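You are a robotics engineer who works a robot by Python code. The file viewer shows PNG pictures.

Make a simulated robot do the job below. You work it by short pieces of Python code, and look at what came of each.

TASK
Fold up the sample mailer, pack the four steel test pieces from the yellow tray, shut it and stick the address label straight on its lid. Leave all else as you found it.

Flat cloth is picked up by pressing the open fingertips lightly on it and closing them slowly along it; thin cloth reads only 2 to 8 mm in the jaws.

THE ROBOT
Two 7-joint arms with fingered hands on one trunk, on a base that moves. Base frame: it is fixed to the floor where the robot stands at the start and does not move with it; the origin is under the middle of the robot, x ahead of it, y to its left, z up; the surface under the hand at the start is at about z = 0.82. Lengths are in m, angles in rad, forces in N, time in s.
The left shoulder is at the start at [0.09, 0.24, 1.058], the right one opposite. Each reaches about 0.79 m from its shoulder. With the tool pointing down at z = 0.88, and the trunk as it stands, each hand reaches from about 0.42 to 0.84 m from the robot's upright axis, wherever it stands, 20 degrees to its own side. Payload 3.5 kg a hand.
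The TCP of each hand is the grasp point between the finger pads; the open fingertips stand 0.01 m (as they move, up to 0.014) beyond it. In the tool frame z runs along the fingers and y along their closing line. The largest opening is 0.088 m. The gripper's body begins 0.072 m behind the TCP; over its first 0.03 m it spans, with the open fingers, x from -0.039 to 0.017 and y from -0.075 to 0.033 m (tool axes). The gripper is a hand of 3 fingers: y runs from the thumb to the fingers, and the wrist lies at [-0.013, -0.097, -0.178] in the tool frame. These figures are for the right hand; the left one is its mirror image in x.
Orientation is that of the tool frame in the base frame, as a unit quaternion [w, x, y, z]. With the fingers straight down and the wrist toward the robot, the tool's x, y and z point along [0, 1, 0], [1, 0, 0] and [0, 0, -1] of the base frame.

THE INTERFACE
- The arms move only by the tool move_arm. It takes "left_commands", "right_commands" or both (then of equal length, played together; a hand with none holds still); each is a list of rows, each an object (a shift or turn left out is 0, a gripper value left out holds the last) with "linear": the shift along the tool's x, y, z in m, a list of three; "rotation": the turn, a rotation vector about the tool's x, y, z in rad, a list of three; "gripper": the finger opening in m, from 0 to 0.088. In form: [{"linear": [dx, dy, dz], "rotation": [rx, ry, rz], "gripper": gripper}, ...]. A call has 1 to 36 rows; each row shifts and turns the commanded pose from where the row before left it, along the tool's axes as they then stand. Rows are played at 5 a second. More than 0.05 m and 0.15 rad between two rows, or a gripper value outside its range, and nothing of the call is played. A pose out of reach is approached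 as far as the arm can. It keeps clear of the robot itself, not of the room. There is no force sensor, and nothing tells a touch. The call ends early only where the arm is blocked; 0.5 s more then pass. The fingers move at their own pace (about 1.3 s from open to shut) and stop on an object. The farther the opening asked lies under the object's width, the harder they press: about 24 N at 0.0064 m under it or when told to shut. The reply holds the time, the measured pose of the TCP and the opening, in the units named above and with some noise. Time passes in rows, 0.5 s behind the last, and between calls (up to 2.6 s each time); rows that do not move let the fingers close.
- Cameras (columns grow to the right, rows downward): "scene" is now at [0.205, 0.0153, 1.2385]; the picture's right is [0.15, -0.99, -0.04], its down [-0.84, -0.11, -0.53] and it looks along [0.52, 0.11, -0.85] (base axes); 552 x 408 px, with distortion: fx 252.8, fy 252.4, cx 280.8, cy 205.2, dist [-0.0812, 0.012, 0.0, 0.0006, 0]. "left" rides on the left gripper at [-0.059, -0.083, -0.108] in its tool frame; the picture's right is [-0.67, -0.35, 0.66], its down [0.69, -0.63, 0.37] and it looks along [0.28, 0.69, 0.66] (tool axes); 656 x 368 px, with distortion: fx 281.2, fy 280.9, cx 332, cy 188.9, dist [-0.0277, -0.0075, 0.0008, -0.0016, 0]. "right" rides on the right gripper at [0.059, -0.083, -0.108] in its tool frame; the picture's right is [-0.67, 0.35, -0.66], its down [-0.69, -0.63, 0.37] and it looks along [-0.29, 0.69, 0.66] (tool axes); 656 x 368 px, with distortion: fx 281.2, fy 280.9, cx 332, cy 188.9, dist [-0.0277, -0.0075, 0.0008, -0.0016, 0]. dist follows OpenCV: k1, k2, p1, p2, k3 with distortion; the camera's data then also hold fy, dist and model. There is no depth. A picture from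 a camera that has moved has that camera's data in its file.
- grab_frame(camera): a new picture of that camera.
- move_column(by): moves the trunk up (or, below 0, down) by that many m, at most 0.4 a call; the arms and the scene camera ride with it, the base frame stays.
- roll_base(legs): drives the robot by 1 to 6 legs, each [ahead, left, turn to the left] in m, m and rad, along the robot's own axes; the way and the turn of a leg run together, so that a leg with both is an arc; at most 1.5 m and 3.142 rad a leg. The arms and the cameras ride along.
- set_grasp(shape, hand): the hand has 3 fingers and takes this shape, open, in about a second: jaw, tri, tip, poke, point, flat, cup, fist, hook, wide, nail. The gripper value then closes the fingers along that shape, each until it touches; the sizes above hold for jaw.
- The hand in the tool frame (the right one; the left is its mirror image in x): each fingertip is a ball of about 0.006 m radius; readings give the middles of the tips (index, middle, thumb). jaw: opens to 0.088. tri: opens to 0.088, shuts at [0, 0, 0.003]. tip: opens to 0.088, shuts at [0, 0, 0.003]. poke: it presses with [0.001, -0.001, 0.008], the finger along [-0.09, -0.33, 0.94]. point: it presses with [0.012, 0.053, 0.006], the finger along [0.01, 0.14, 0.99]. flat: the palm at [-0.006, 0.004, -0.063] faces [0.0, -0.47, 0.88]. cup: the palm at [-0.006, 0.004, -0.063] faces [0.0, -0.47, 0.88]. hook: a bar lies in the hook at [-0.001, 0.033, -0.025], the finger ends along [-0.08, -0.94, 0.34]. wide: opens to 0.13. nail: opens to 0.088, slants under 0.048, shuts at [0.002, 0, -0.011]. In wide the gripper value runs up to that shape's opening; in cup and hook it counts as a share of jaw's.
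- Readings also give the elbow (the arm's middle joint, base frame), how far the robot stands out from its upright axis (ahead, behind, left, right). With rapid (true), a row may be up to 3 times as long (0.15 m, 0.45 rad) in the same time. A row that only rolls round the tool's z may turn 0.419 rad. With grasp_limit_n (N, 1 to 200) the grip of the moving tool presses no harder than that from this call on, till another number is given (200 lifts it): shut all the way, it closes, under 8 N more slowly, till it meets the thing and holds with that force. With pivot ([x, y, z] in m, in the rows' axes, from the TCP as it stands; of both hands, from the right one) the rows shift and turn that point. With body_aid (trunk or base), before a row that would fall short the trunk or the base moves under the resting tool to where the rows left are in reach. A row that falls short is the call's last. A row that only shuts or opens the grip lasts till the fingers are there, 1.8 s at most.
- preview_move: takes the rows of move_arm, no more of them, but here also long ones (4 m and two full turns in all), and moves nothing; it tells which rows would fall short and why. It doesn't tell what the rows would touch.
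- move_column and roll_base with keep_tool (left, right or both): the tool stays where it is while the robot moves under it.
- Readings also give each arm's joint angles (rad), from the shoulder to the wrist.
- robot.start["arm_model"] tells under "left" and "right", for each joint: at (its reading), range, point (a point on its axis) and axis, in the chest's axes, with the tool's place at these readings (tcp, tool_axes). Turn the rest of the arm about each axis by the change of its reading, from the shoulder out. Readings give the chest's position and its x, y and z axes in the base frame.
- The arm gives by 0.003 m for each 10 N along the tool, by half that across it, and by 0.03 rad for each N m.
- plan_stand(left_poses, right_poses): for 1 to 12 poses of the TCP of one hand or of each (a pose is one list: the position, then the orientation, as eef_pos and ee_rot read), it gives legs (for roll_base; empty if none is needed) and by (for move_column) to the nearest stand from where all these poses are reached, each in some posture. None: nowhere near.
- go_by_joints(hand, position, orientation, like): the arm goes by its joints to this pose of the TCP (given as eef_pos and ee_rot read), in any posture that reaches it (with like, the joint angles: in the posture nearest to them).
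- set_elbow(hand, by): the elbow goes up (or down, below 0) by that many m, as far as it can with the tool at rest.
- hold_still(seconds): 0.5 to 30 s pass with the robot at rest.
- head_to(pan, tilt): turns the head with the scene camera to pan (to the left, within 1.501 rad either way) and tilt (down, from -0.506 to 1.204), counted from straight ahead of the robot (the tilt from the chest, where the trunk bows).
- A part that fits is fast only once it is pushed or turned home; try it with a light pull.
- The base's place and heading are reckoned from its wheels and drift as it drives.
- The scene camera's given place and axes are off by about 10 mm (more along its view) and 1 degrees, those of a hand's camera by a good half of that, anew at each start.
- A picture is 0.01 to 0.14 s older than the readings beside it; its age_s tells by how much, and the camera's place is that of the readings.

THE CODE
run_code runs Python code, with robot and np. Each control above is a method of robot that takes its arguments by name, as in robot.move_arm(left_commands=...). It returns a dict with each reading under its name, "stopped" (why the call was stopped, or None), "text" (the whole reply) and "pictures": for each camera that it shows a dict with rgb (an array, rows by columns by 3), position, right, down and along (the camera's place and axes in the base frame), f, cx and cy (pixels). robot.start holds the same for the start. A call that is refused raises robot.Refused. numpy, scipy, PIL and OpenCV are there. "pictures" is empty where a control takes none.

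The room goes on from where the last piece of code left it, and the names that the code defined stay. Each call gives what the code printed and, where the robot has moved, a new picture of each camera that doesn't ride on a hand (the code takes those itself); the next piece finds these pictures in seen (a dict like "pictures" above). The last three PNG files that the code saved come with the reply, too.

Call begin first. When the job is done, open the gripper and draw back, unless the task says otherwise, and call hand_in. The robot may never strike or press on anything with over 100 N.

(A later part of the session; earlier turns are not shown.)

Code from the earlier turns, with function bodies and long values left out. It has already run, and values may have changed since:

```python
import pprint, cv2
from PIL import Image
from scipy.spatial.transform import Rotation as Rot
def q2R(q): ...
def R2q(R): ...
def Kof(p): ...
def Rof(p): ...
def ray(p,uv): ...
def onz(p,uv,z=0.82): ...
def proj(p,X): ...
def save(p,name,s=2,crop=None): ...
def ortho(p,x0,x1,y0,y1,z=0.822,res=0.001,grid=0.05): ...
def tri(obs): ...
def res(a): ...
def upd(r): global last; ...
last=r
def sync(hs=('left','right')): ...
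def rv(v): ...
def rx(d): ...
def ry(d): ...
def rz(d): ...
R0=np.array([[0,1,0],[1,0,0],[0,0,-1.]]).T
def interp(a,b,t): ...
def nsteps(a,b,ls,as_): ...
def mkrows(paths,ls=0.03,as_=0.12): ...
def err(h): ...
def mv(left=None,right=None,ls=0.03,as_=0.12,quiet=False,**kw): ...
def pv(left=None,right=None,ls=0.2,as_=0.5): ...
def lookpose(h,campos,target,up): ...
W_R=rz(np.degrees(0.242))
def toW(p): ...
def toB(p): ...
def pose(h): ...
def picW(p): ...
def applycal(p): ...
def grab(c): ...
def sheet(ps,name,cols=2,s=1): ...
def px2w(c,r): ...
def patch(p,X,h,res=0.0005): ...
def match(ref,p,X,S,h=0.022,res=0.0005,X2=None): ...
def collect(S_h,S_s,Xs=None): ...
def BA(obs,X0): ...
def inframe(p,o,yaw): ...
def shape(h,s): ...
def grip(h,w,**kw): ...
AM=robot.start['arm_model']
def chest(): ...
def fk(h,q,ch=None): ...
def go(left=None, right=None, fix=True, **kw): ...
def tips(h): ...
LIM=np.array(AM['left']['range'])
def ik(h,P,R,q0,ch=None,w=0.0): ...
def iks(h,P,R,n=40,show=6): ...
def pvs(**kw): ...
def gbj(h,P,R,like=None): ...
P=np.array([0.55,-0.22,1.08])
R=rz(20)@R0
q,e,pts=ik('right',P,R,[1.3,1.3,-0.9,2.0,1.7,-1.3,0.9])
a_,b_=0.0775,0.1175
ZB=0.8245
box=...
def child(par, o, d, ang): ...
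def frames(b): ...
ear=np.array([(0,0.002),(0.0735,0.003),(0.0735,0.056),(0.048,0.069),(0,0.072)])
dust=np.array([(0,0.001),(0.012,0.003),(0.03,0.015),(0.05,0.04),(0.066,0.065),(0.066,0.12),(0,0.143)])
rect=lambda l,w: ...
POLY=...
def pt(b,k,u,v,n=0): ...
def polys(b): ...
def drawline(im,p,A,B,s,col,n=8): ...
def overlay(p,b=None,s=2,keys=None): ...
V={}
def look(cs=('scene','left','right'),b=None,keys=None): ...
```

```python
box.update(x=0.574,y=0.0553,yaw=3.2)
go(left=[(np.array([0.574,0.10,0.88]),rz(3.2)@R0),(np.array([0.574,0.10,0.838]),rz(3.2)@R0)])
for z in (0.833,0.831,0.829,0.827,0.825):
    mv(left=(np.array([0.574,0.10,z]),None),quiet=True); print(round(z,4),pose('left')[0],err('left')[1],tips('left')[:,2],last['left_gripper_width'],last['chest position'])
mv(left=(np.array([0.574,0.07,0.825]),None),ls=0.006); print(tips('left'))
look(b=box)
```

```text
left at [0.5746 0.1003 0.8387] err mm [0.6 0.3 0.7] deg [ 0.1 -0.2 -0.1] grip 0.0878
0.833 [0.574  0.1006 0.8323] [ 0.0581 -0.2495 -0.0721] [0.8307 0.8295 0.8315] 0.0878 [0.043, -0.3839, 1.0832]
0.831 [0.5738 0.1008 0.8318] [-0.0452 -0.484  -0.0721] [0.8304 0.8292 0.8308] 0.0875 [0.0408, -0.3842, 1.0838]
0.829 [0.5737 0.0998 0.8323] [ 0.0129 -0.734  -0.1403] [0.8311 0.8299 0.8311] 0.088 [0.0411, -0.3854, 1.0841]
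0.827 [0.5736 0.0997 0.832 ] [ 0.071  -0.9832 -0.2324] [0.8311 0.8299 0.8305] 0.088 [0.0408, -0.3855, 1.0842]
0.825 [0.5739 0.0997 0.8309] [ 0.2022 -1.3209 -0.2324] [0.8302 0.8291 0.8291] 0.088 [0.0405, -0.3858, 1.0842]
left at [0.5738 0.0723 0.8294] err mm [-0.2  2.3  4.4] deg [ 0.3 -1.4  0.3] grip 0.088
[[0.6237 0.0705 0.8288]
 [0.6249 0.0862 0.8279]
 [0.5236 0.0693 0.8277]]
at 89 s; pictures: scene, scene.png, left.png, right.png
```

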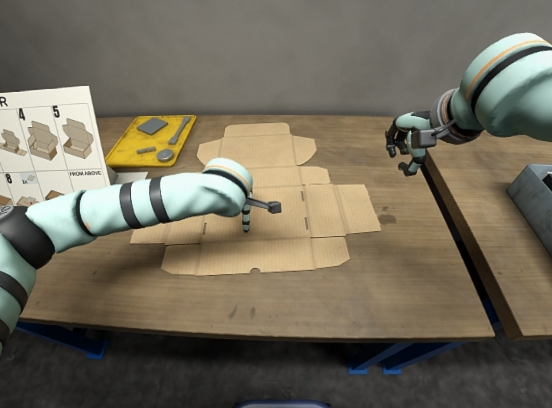

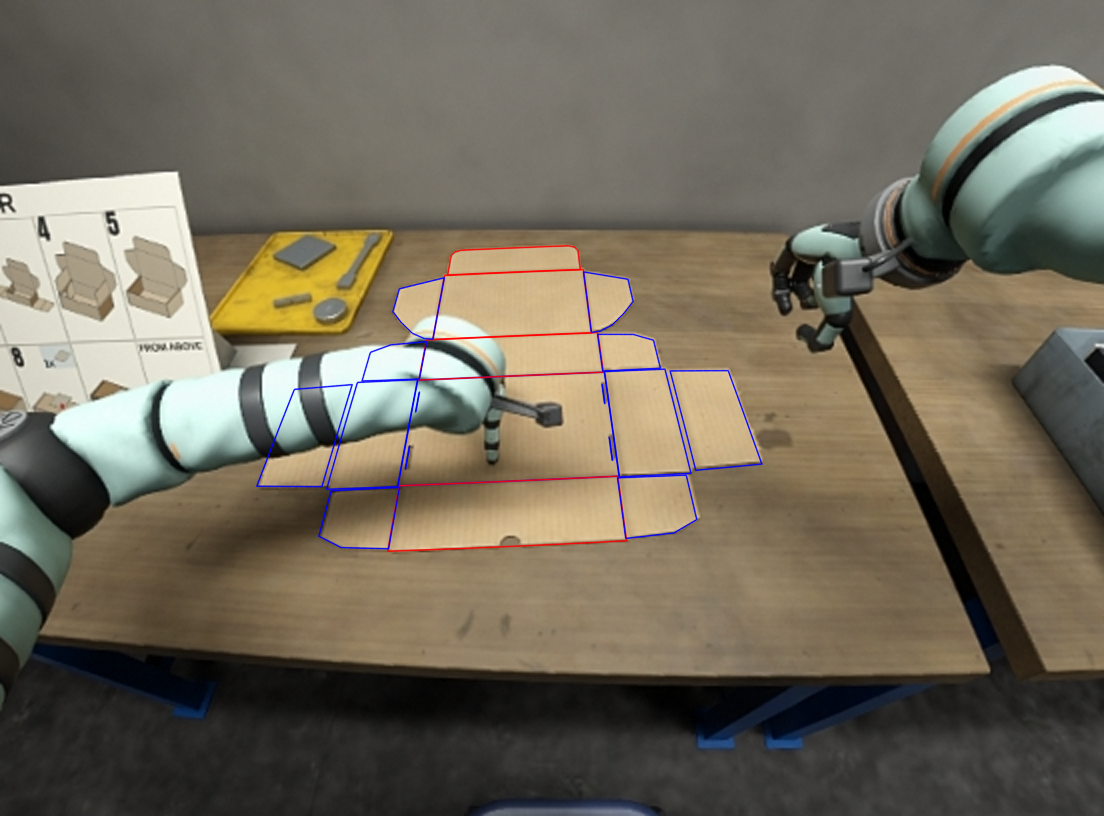

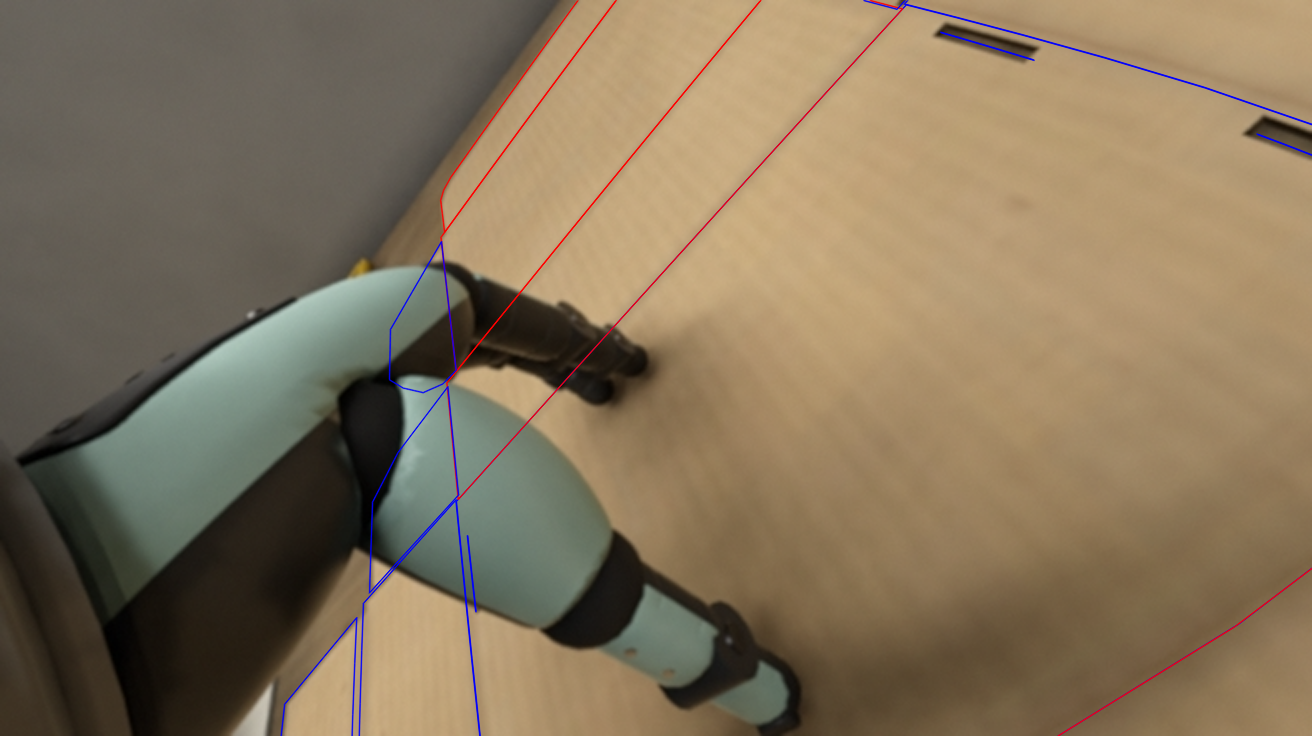

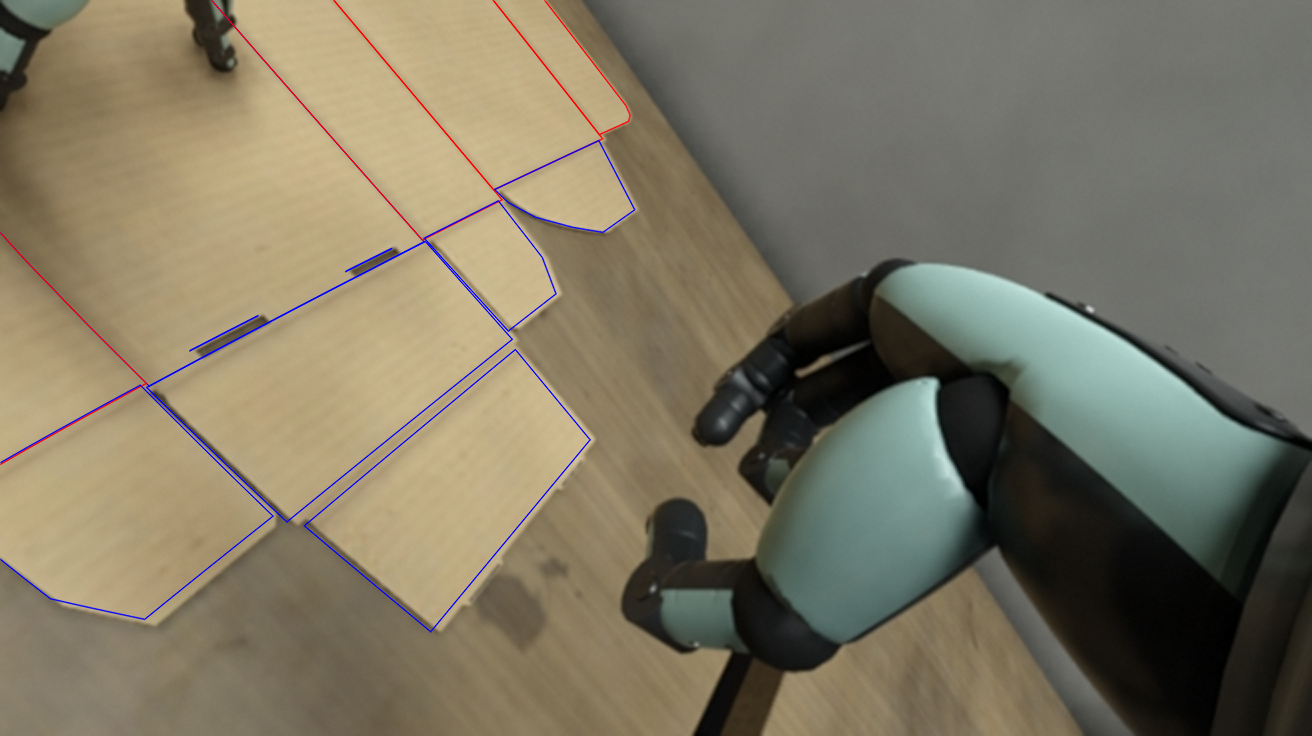

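```python
box.update(y=0.0525,yaw=3.5)
mv(left=(np.array([0.574,0.07,0.85]),None),ls=0.01)
go(left=(np.array([0.54,0.07,0.88]),R0))
for s in ('poke','point','hook','cup','fist','tip','flat'):
    shape('left',s); print(s,last['left_fingertips'],last['left_gripper_width'])
    V[s]=grab('left'); 
go(right=(np.array([0.56,-0.16,0.92]),rz(50)@R0))
sheet([V[s] for s in ('poke','point','hook','cup','fist','flat')],'a.png')
look(('right',))
```

```text
left at [0.574  0.0709 0.8505] err mm [0.  0.9 0.5] deg [ 0.1 -0.2 -0.1] grip 0.0827
left at [0.5396 0.0698 0.8785] err mm [-0.4 -0.2 -1.5] deg [ 0.2 -0.1 -0.1] grip 0.0881
poke [[-0.0007, 0.0048, 0.0036], [0.0082, -0.0026, -0.0358], [-0.0091, 0.0021, -0.0315]] 0.0
point [[-0.0105, 0.0545, -0.0006], [0.0084, -0.006, -0.0444], [-0.0142, 0.0377, -0.0199]] 0.0
hook [[-0.0076, 0.0283, -0.0137], [0.0091, 0.031, -0.009], [-0.041, 0.0409, -0.0353]] 0.0402
cup [[-0.0158, 0.0825, -0.0235], [0.0079, 0.0901, -0.0177], [-0.0442, 0.0341, -0.0302]] 0.0531
fist [[-0.0041, -0.0047, -0.0452], [0.0088, -0.0058, -0.0462], [-0.0171, 0.0185, -0.0168]] 0.0
tip [[-0.0022, 0.0443, 0.0036], [0.0076, -0.0036, -0.0397], [-0.0019, -0.0465, 0.0023]] 0.0809
flat [[-0.0088, 0.078, -0.0166], [0.0092, 0.0835, -0.011], [-0.0407, 0.0427, -0.0382]] 0.0003
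right at [ 0.56   -0.1591  0.9188] err mm [-0.   0.9 -1.2] deg [ 0.   0.3 -0.2] grip 0.0211
at 104 s; pictures: scene, a.png, right.png
```

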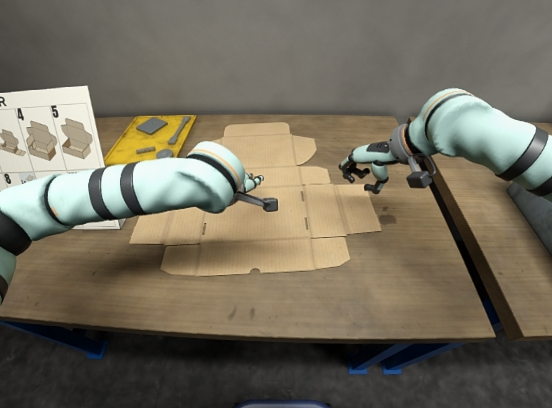

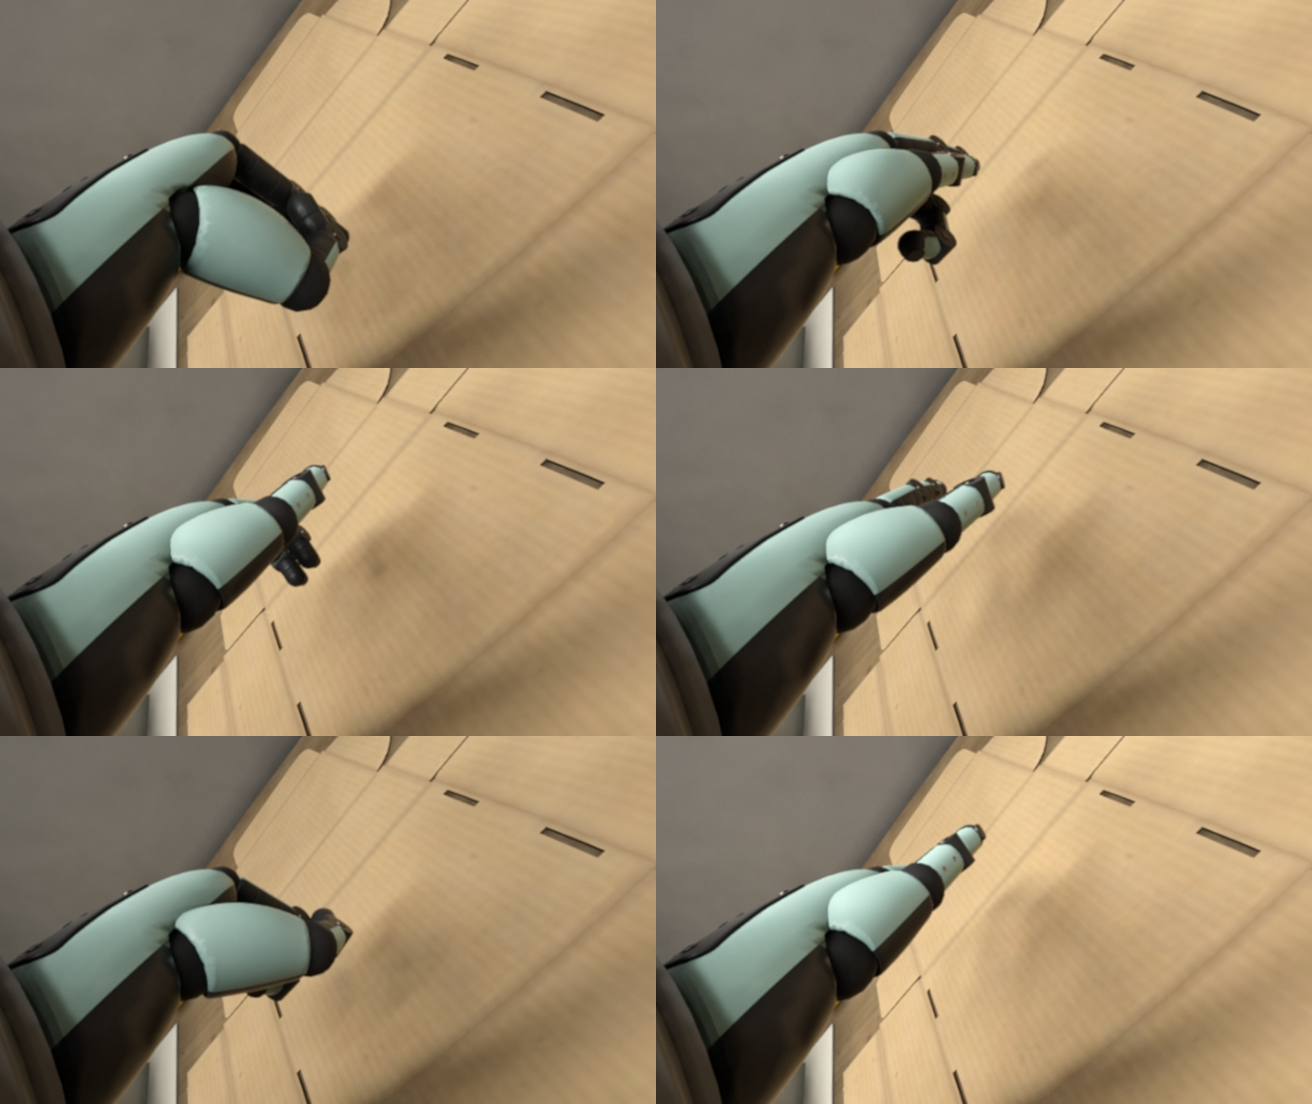

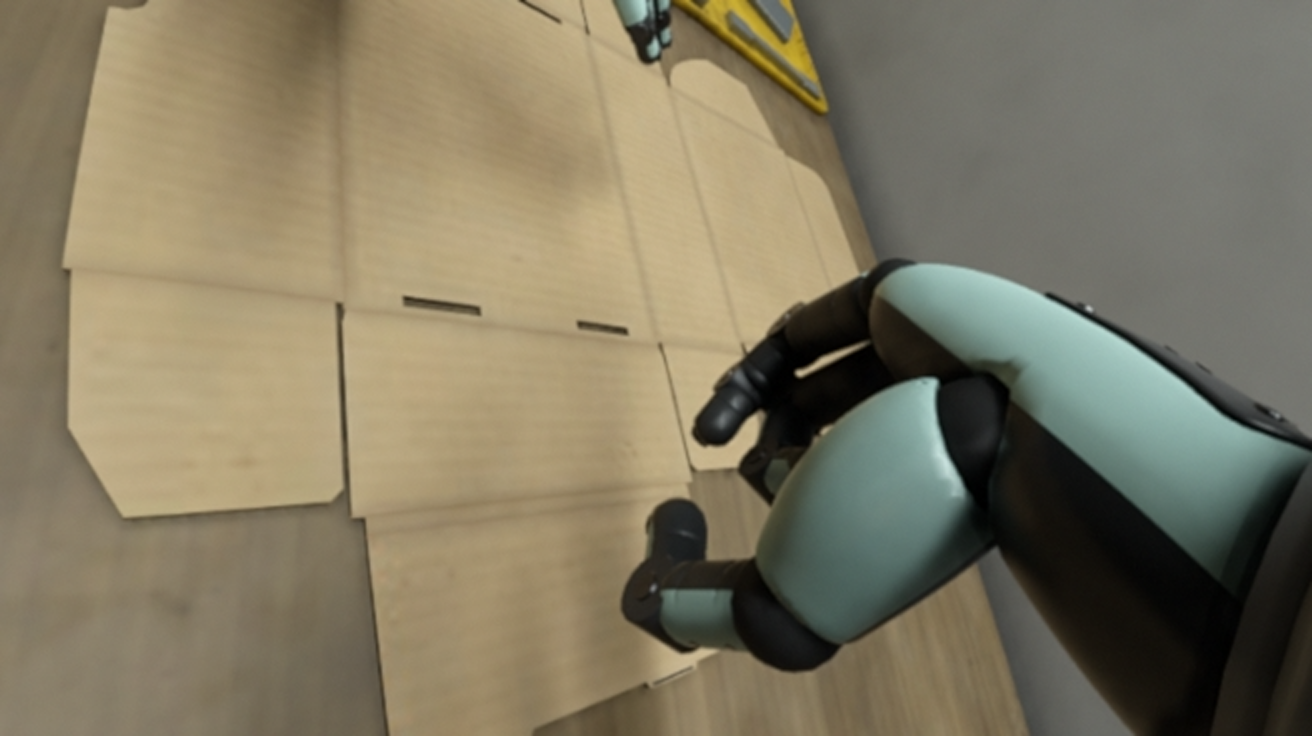

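```python
upd(robot.hold_still(seconds=1)); print(last['left_fingertips'])
t=np.array(last['left_fingertips']); zt=0.8305+t[1,2]
go(left=(np.array([0.535,0.07,zt+0.008]),R0))
for z in (zt+0.002,zt-0.001,zt-0.004):
    mv(left=(np.array([0.535,0.07,z]),None),quiet=True); print(round(z,4),pose('left')[0],err('left')[1],tips('left')[:,2],last['left_fingertips'])
mv(left=(np.array([0.535,0.04,zt-0.004]),None),ls=0.006); print(tips('left'))
look(('scene','right'),b=box)
```

```text
[[-0.0088, 0.078, -0.0166], [0.0097, 0.0891, -0.0155], [-0.0336, 0.0481, -0.0404]]
left at [0.5359 0.0699 0.823 ] err mm [ 0.9 -0.1 -0. ] deg [-0.  -0.2  0.5] grip 0.0003
0.817 [0.5361 0.0685 0.8171] [ 0.0706 -0.0902  0.2639] [0.8334 0.8328 0.8575] [[-0.0086, 0.0772, -0.0162], [0.0097, 0.0891, -0.0155], [-0.0336, 0.0481, -0.0404]]
0.814 [0.5365 0.0698 0.8144] [0.     0.     0.2639] [0.8316 0.8299 0.8548] [[-0.0094, 0.078, -0.0172], [0.0097, 0.0891, -0.0155], [-0.0336, 0.0481, -0.0404]]
0.811 [0.5353 0.0698 0.8117] [-0.1097 -0.2314  0.2639] [0.8292 0.8288 0.8524] [[-0.0094, 0.078, -0.0172], [0.0086, 0.0901, -0.0168], [-0.0336, 0.0481, -0.0404]]
left at [0.5378 0.0388 0.8113] err mm [ 2.8 -1.2  0.3] deg [-0.1 -0.2  0.4] grip 0.0003
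[[0.6146 0.0306 0.8274]
 [0.6271 0.0481 0.8274]
 [0.5859 0.0055 0.852 ]]
at 110 s; pictures: scene, scene.png, right.png
```

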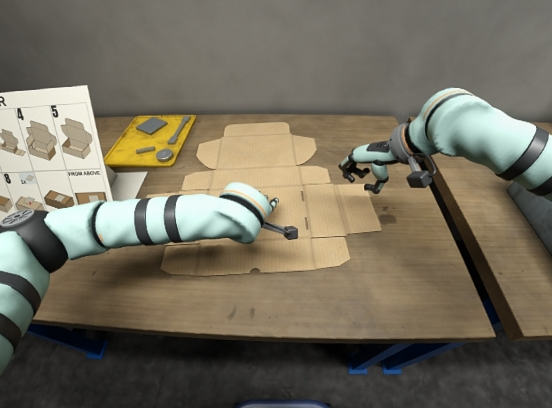

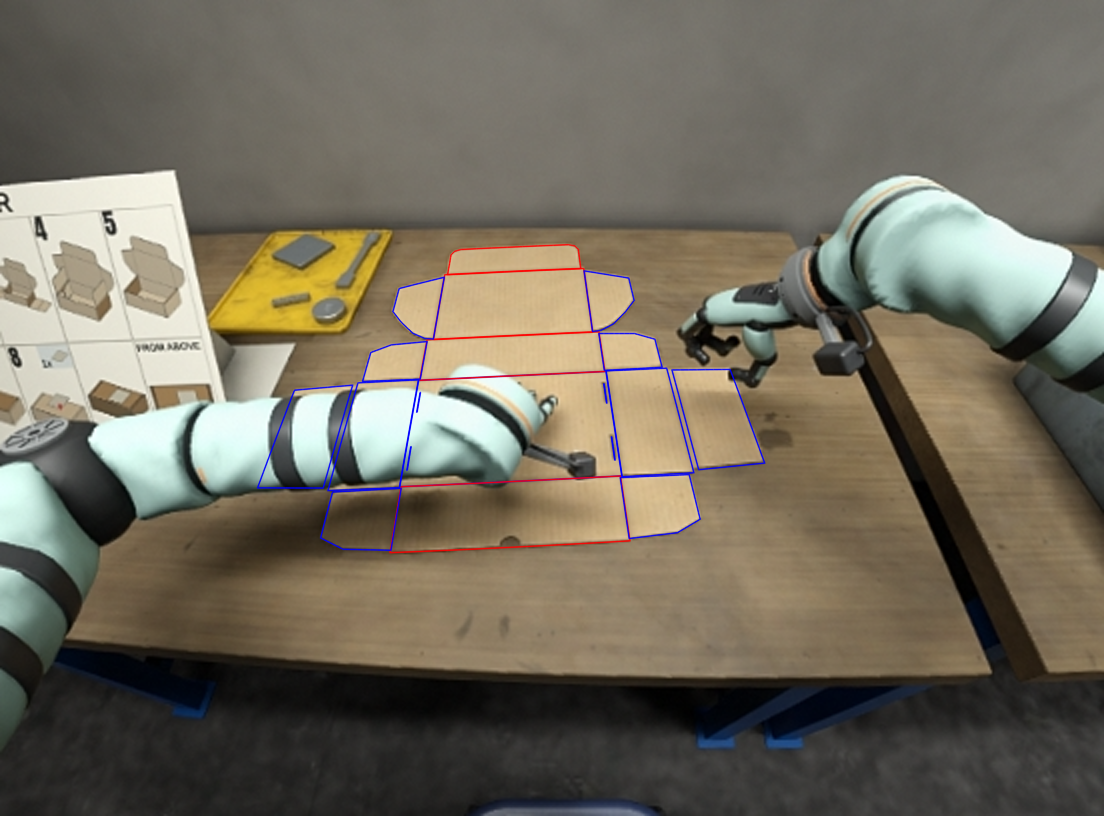

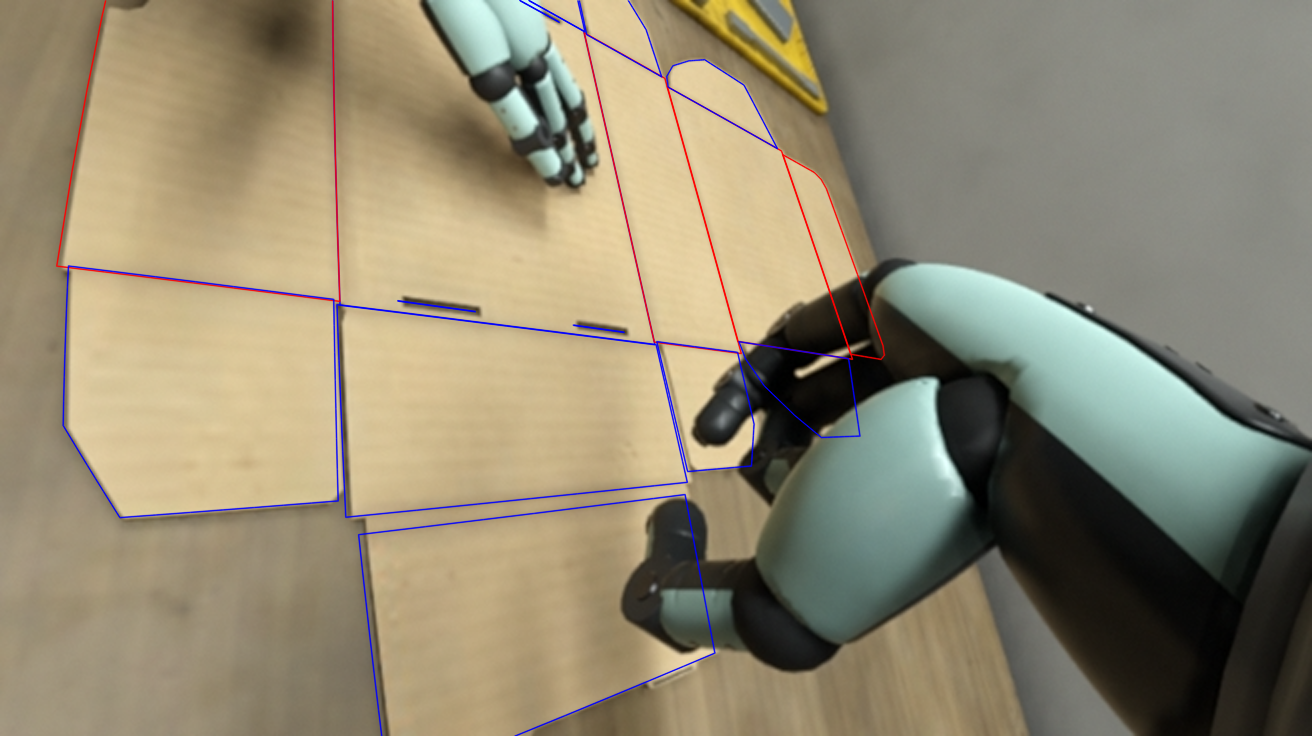

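```python
for z in (0.809,0.807,0.805):
    mv(left=(np.array([0.535,0.04,z]),None),quiet=True); print(round(z,4),pose('left')[0],err('left')[1],tips('left')[:,2],last['left_fingertips'])
mv(left=(np.array([0.535,0.02,0.805]),None),ls=0.005); print(tips('left'))
look(('scene','right'),b=box)
```

```text
0.809 [0.5361 0.0382 0.8106] [-0.1293 -0.3924  0.5151] [0.8281 0.8287 0.8514] [[-0.0095, 0.0781, -0.0169], [0.0093, 0.0889, -0.0175], [-0.0336, 0.0481, -0.0404]]
0.807 [0.5362 0.039  0.8074] [-0.1489 -0.5533  0.5151] [0.8293 0.8268 0.8484] [[-0.0099, 0.0811, -0.0211], [0.009, 0.0918, -0.0185], [-0.0336, 0.0481, -0.0404]]
0.805 [0.537  0.039  0.8059] [-0.0076 -0.7334  0.2639] [0.828  0.8257 0.8469] [[-0.0099, 0.0811, -0.0211], [0.0092, 0.0899, -0.0187], [-0.0336, 0.0481, -0.0404]]
left at [0.5375 0.0188 0.8086] err mm [ 2.5 -1.2  3.6] deg [ 0.  -1.   0.7] grip 0.0
[[ 0.6183  0.0099  0.8311]
 [ 0.6265  0.0311  0.8269]
 [ 0.5853 -0.0142  0.8498]]
at 113 s; pictures: scene, scene.png, right.png
```

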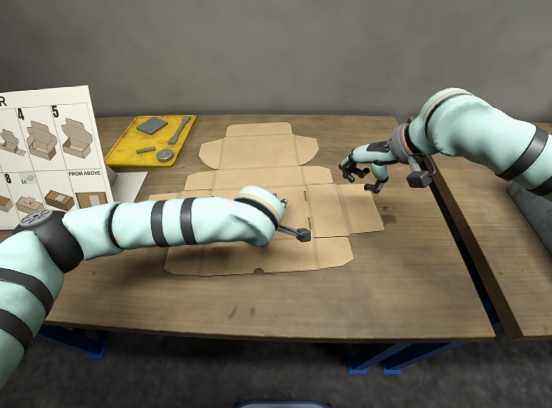

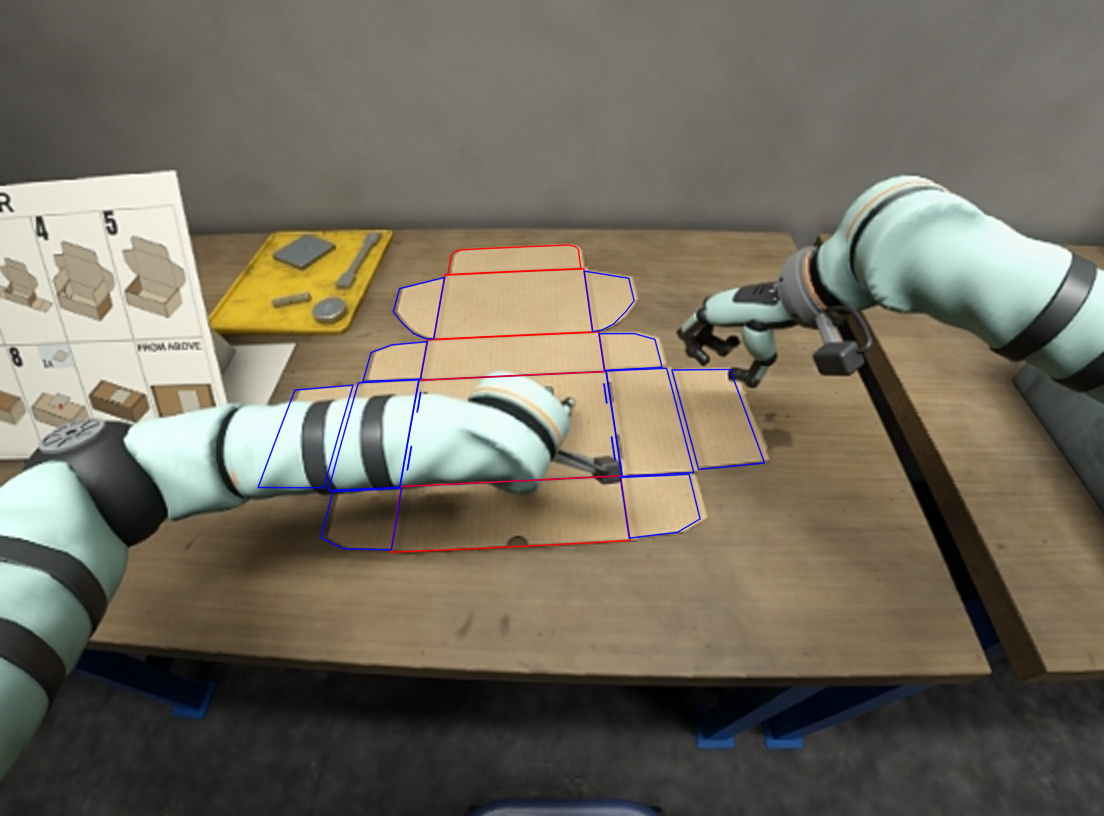

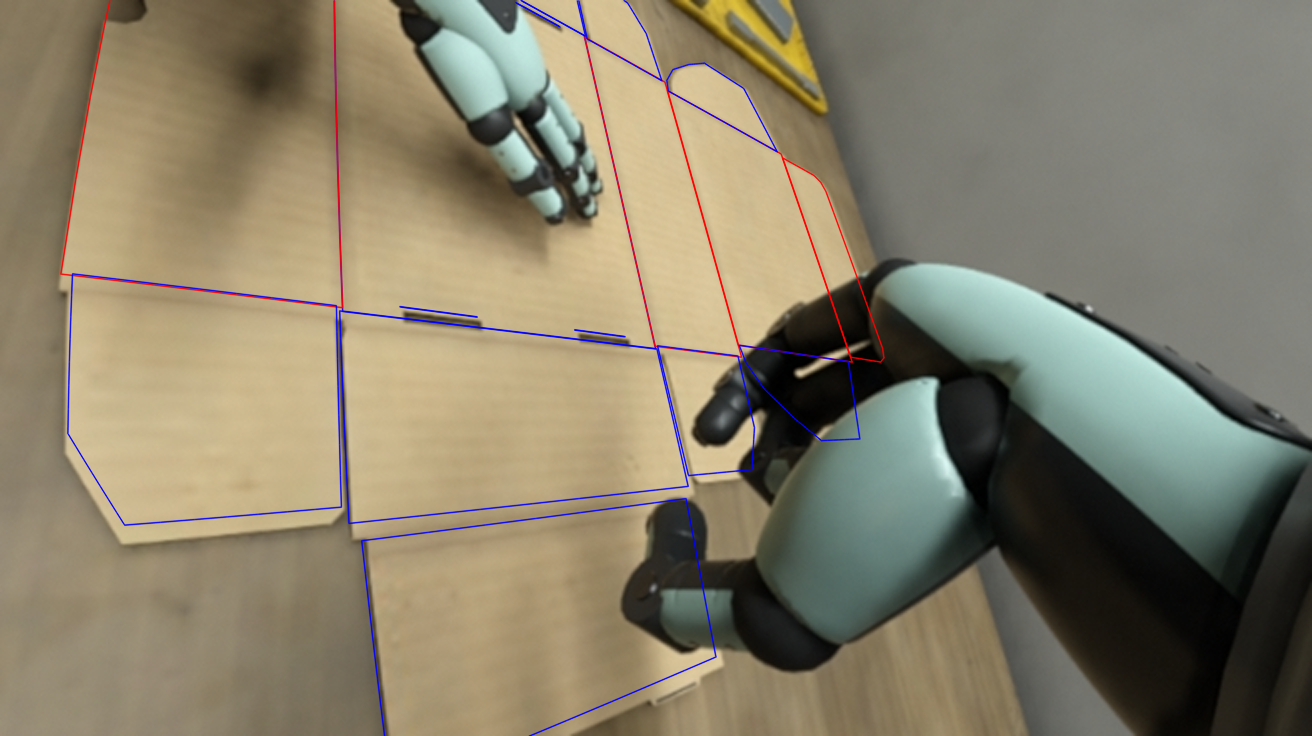

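```python
from scipy.ndimage import map_coordinates
from scipy.optimize import minimize
def gray(p,s=0.7): return cv2.GaussianBlur(cv2.cvtColor(p['rgb'],cv2.COLOR_RGB2GRAY).astype(np.float32),(0,0),s)
def samp(g,p,X):
    uv=proj(p,X); c=(X-p['position'])@Rof(p)
    v=map_coordinates(g,[uv[:,1],uv[:,0]],order=1,cval=np.nan); v[(c[:,2]<0.02)|(np.hypot(c[:,0],c[:,1])>1.7*c[:,2])]=np.nan
    return v
def fitbase(ps,b,rng=0.008):
    gs=[gray(p) for p in ps]
    c=np.array([[sx*x,sy*0.1125,0] for sx in(1,-1) for sy in(1,-1) for x in np.linspace(0.0265,0.0555,9)])
    def cost(a):
        R=rz(a[2]*400); t=np.array([a[0],a[1],b['z']]); tot=0
        for g,p in zip(gs,ps):
            m=samp(g,p,t+c@R.T); l=samp(g,p,t+(c+[0,0.006,0])@R.T); r=samp(g,p,t+(c-[0,0.006,0])@R.T)
            tot+=np.nansum(np.clip(np.minimum(l,r)-m,0,120))
        return -tot
    a0=np.array([b['x'],b['y'],b['yaw']/400]); best=min(((cost(a0+[dx,dy,0]),dx,dy) for dx in np.arange(-rng,rng+1e-6,0.004) for dy in np.arange(-rng,rng+1e-6,0.002)))
    a0=a0+[best[1],best[2],0]
    s=minimize(cost,a0,method='Nelder-Mead',options=dict(initial_simplex=np.r_[[a0],a0+np.eye(3)*0.002],xatol=1e-4))
    b.update(x=float(s.x[0]),y=float(s.x[1]),yaw=float(s.x[2]*400)); print('base',np.round([b['x'],b['y'],b['yaw']],4),'score',round(-s.fun))
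def bp(x,y,z=0): return np.array([box['x'],box['y'],ZB])+rz(box['yaw'])@np.array([x,y,z])
def bR(yaw=0,pitch=0,roll=0): return rz(box['yaw']+yaw)@ry(-pitch)@rx(roll)@R0
def at(tv,X,R): return (np.array(X)-R@np.array(tv),R)
mv(left=(np.array([0.535,0.02,0.86]),None),ls=0.015)
shape('left','jaw')
go(left=(np.array([0.55,0.15,0.97]),rz(-30)@R0),right=(np.array([0.53,-0.12,0.97]),rz(20)@R0))
look(b=None); box['y']=0.047; fitbase([V['left'],V['right']],box)
go(left=[(bp(0.045,0.05,0.06),bR(-90)),(bp(0.045,0.05,0.014),bR(-90))])
mv(left=(bp(0.045,0.05,0.002),None),ls=0.004)
grip('right',0.045)
TH=np.array(last['right_fingertips'][2]); print(last['right_fingertips'])
R=bR(0,7)
go(right=[at(TH,bp(-0.165,-0.06,0.08),R),at(TH,bp(-0.165,-0.06,0.016),R)])
print(last['left_joint angles'],last['right_joint angles'])
look(b=box)
```

```text
left at [0.538  0.0203 0.8598] err mm [ 3.   0.3 -0.2] deg [-0.1 -0.1  0.4] grip 0.0
left at [0.5509 0.1486 0.9696] err mm [ 0.9 -1.4 -0.4] deg [-0.1 -0.  -0.4] grip 0.0856
right at [ 0.5291 -0.1193  0.9706] err mm [-0.9  0.7  0.6] deg [ 0.1 -0.2 -0.1] grip 0.0211
base [0.5744 0.0439 3.6989] score 4501
left at [0.6166 0.0975 0.8396] err mm [0.5 0.8 1.1] deg [ 0.2 -0.1  0. ] grip 0.0856
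left at [0.6167 0.0964 0.8313] err mm [ 0.6 -0.3  4.8] deg [-0.5 -0.4  0. ] grip 0.0852
right at [ 0.5287 -0.119   0.9701] err mm [-1.3  1.   0.1] deg [ 0.1 -0.2 -0.1] grip 0.0438
[[0.0014, 0.028, -0.0115], [-0.0071, -0.0022, -0.04], [-0.0003, -0.0295, -0.0112]]
right at [ 0.4416 -0.0254  0.8333] err mm [-2.6 -1.   0.3] deg [ 0.1  0.1 -0. ] grip 0.0442
[1.26, 0.648, -0.73, 1.155, 2.061, -1.553, -0.492] [1.567, 0.688, -1.499, 2.257, 1.255, -2.028, 2.567]
at 126 s; pictures: scene, scene.png, left.png, right.png
```

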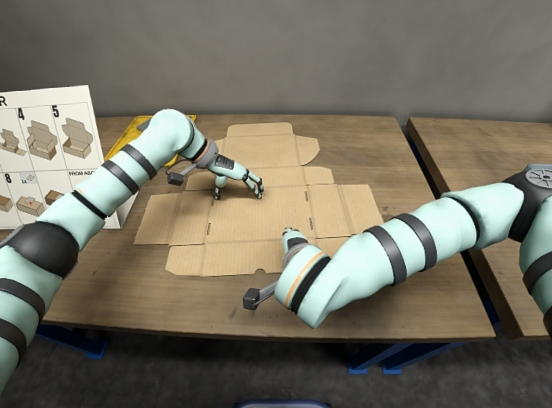

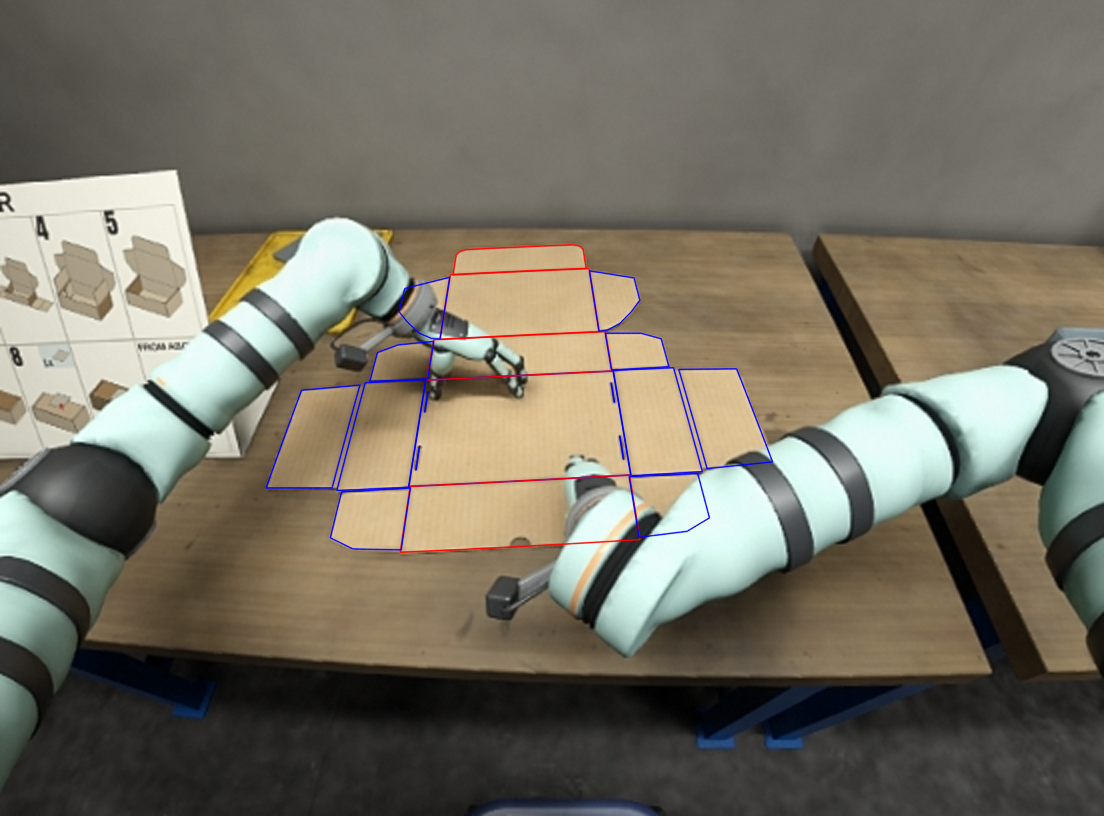

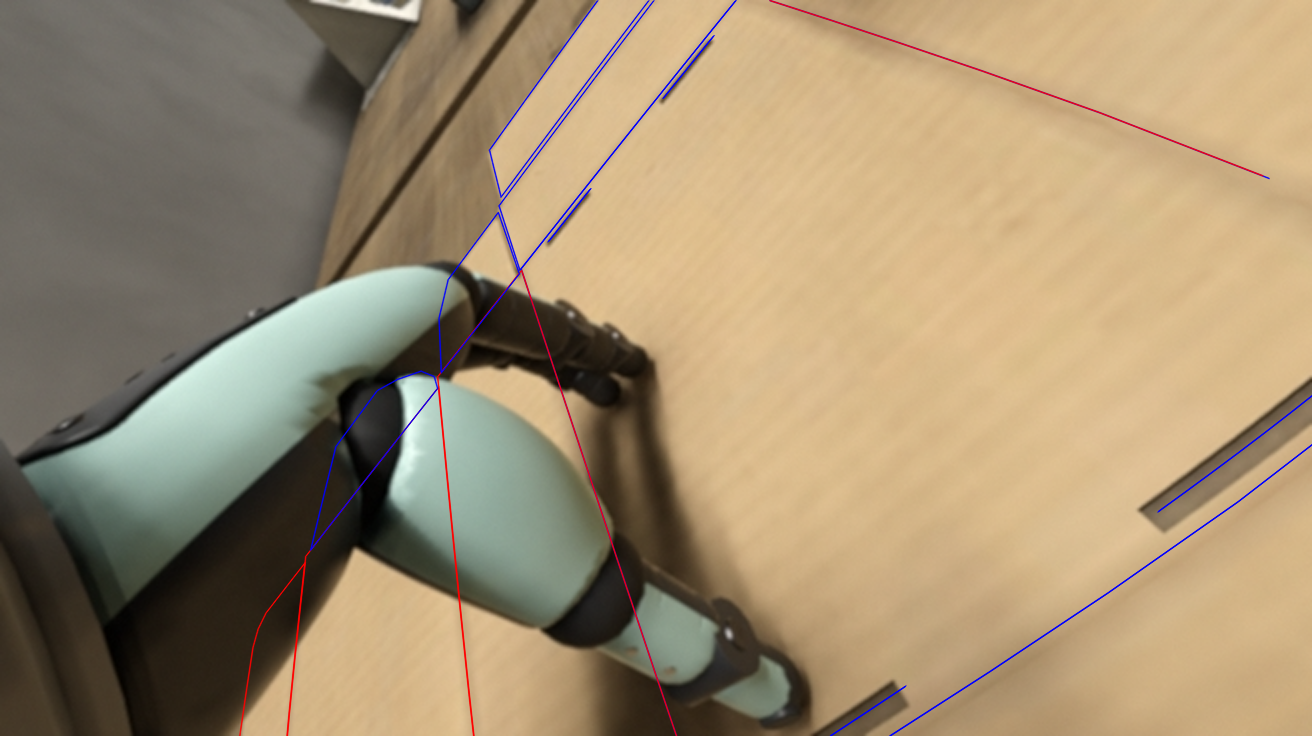

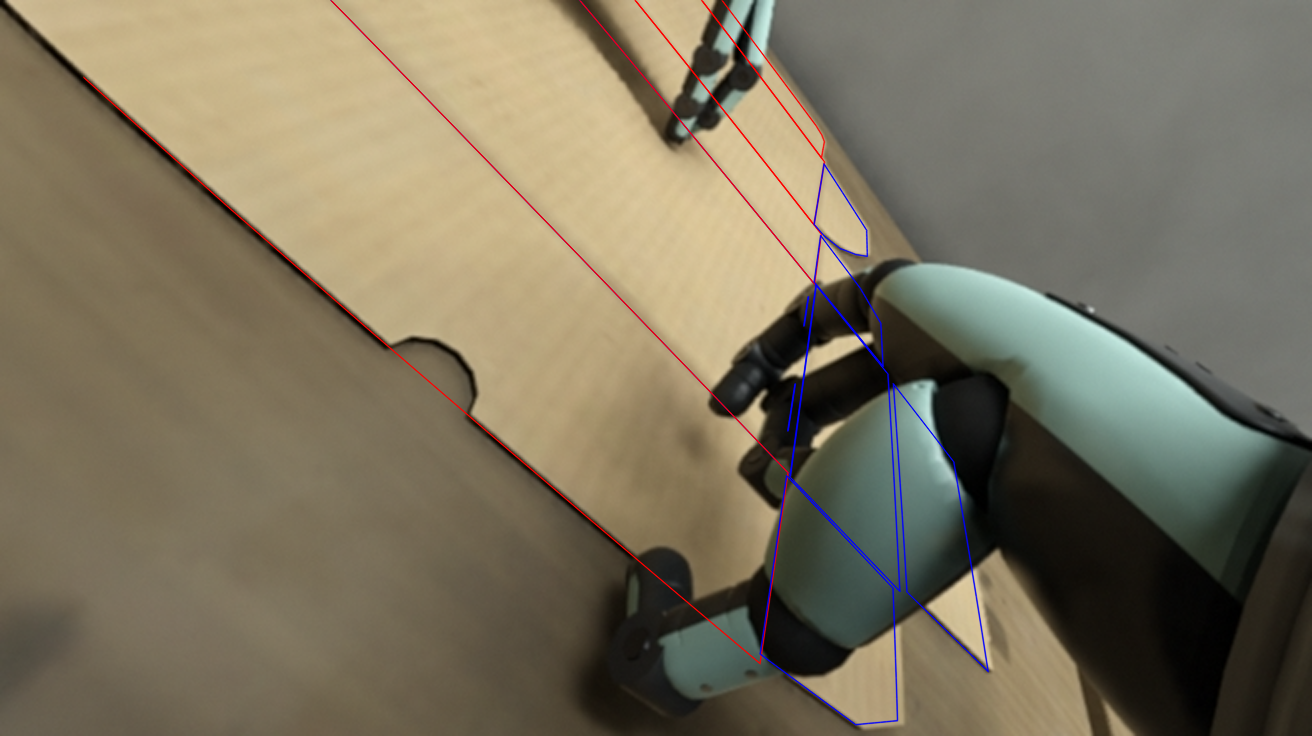

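```python
def ib(X): return (np.array(X)-np.array([box['x'],box['y'],ZB]))@rz(box['yaw'])
def rep(h,tag=''):
    e=err(h); print(tag,h,'err',np.round(e[0]*1000,1),np.round(e[1],1),'tips(box mm)',np.round(ib(tips(h))*1000,1).tolist(),'w',last[h+'_gripper_width'])
for z in (0.010,0.007,0.005,0.003,0.001):
    mv(right=at(TH,bp(-0.165,-0.06,z),R),quiet=True); rep('right',z)
ims=[grab('right')]
for x in (-0.160,-0.155,-0.150):
    mv(right=at(TH,bp(x,-0.06,0.001),R),quiet=True,ls=0.003); rep('right',x); ims.append(grab('right'))
sheet([p['rgb'][150:368,200:450] for p in ims],'a.png',2,2.5)
```

```text
0.01 right err [-1.7 -2.6  1. ] [ 0.1  0.1 -0. ] tips(box mm) [[-109.8, -60.8, 18.3], [-143.3, -69.3, 42.9], [-166.9, -63.1, 11.1]] w 0.0442
0.007 right err [-1.4 -2.   0.3] [ 0.1  0.1 -0. ] tips(box mm) [[-109.4, -60.2, 14.6], [-142.9, -68.7, 39.2], [-166.5, -62.5, 7.4]] w 0.0442
0.005 right err [-2.   0.1  1.1] [ 0.1  0.1 -0. ] tips(box mm) [[-109.9, -58.1, 13.4], [-143.4, -66.7, 38.0], [-167.0, -60.4, 6.2]] w 0.0442
0.003 right err [-0.8 -1.2 -0.5] [ 0.1  0.1 -0. ] tips(box mm) [[-108.8, -59.5, 9.8], [-142.2, -68.0, 34.4], [-165.8, -61.7, 2.6]] w 0.0442
0.001 right err [-2.1 -1.7  1.1] [ 0.1  0.1 -0. ] tips(box mm) [[-110.2, -59.9, 9.4], [-143.6, -68.4, 34.0], [-167.2, -62.1, 2.2]] w 0.0442
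-0.16 right err [-2.5 -0.8  2.1] [ 0.1  0.3 -0.1] tips(box mm) [[-105.4, -59.0, 10.3], [-138.8, -67.5, 35.1], [-162.5, -61.1, 3.3]] w 0.0442
-0.155 right err [-1.9 -1.4  1.5] [ 0.   0.4 -0.1] tips(box mm) [[-99.9, -59.7, 9.7], [-133.2, -68.1, 34.5], [-156.9, -61.8, 2.7]] w 0.0447
-0.15 right err [-2.1 -1.2  1.2] [ 0.   0.4 -0.1] tips(box mm) [[-95.1, -59.4, 9.4], [-128.4, -67.9, 34.2], [-152.2, -60.9, 2.5]] w 0.0454
at 131 s; pictures: scene, a.png
```

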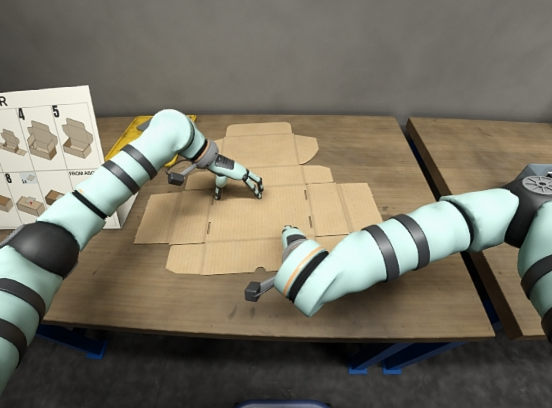

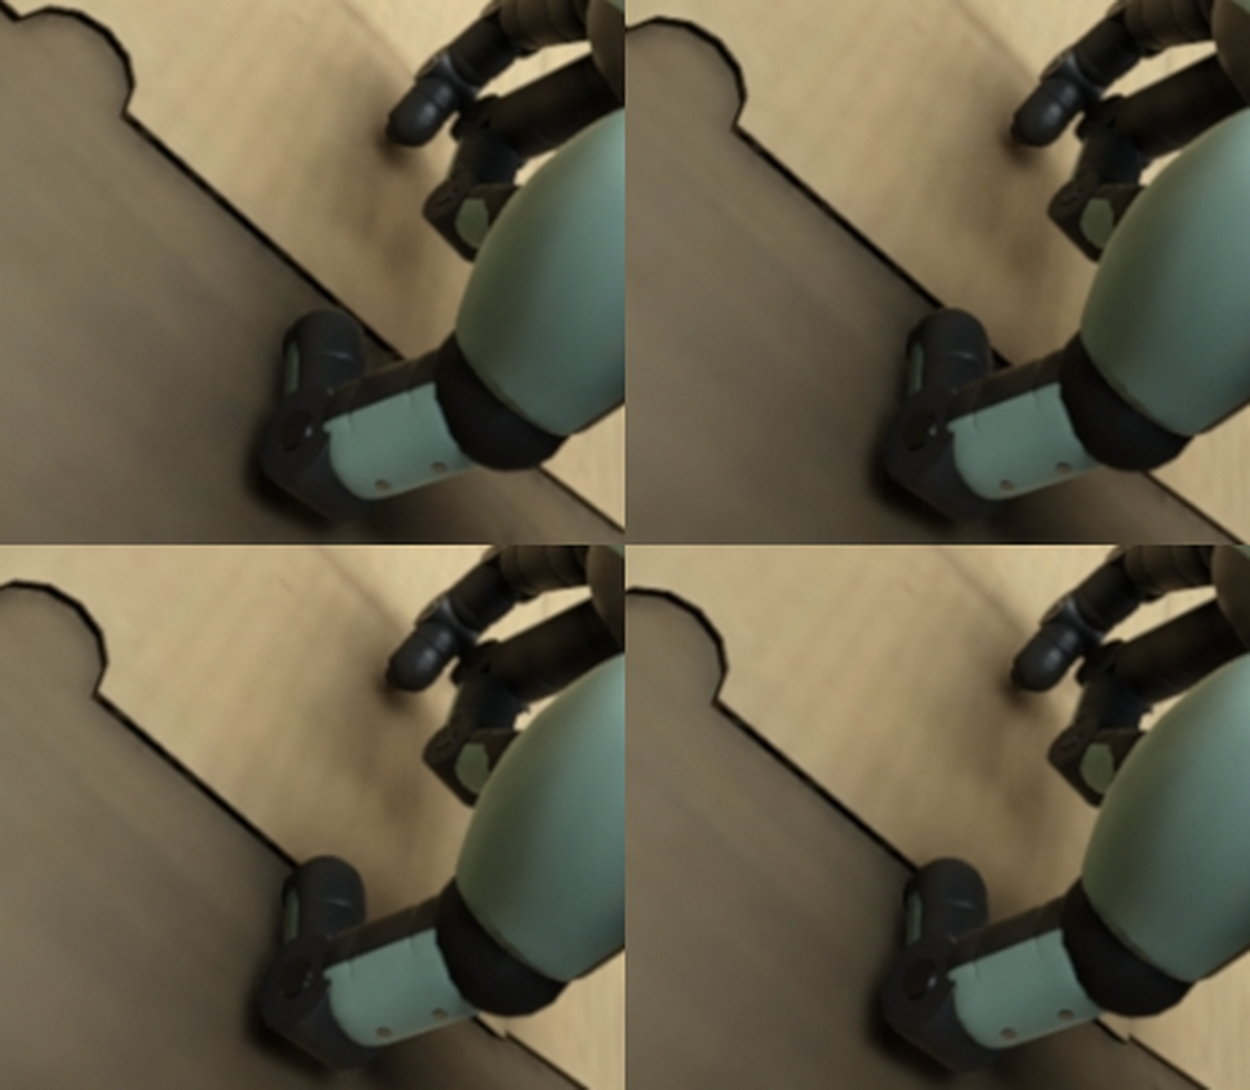

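```python
look(('left','right'),b=box); b2=dict(box); fitbase([V['left'],V['scene']],b2); print(box['x'],box['y'],box['yaw'])
```

```text
base [0.5755 0.0442 4.2732] score 2355
0.5744045769595462 0.04391378814495806 3.698856650674265
at 131 s; pictures: left.png, right.png
```

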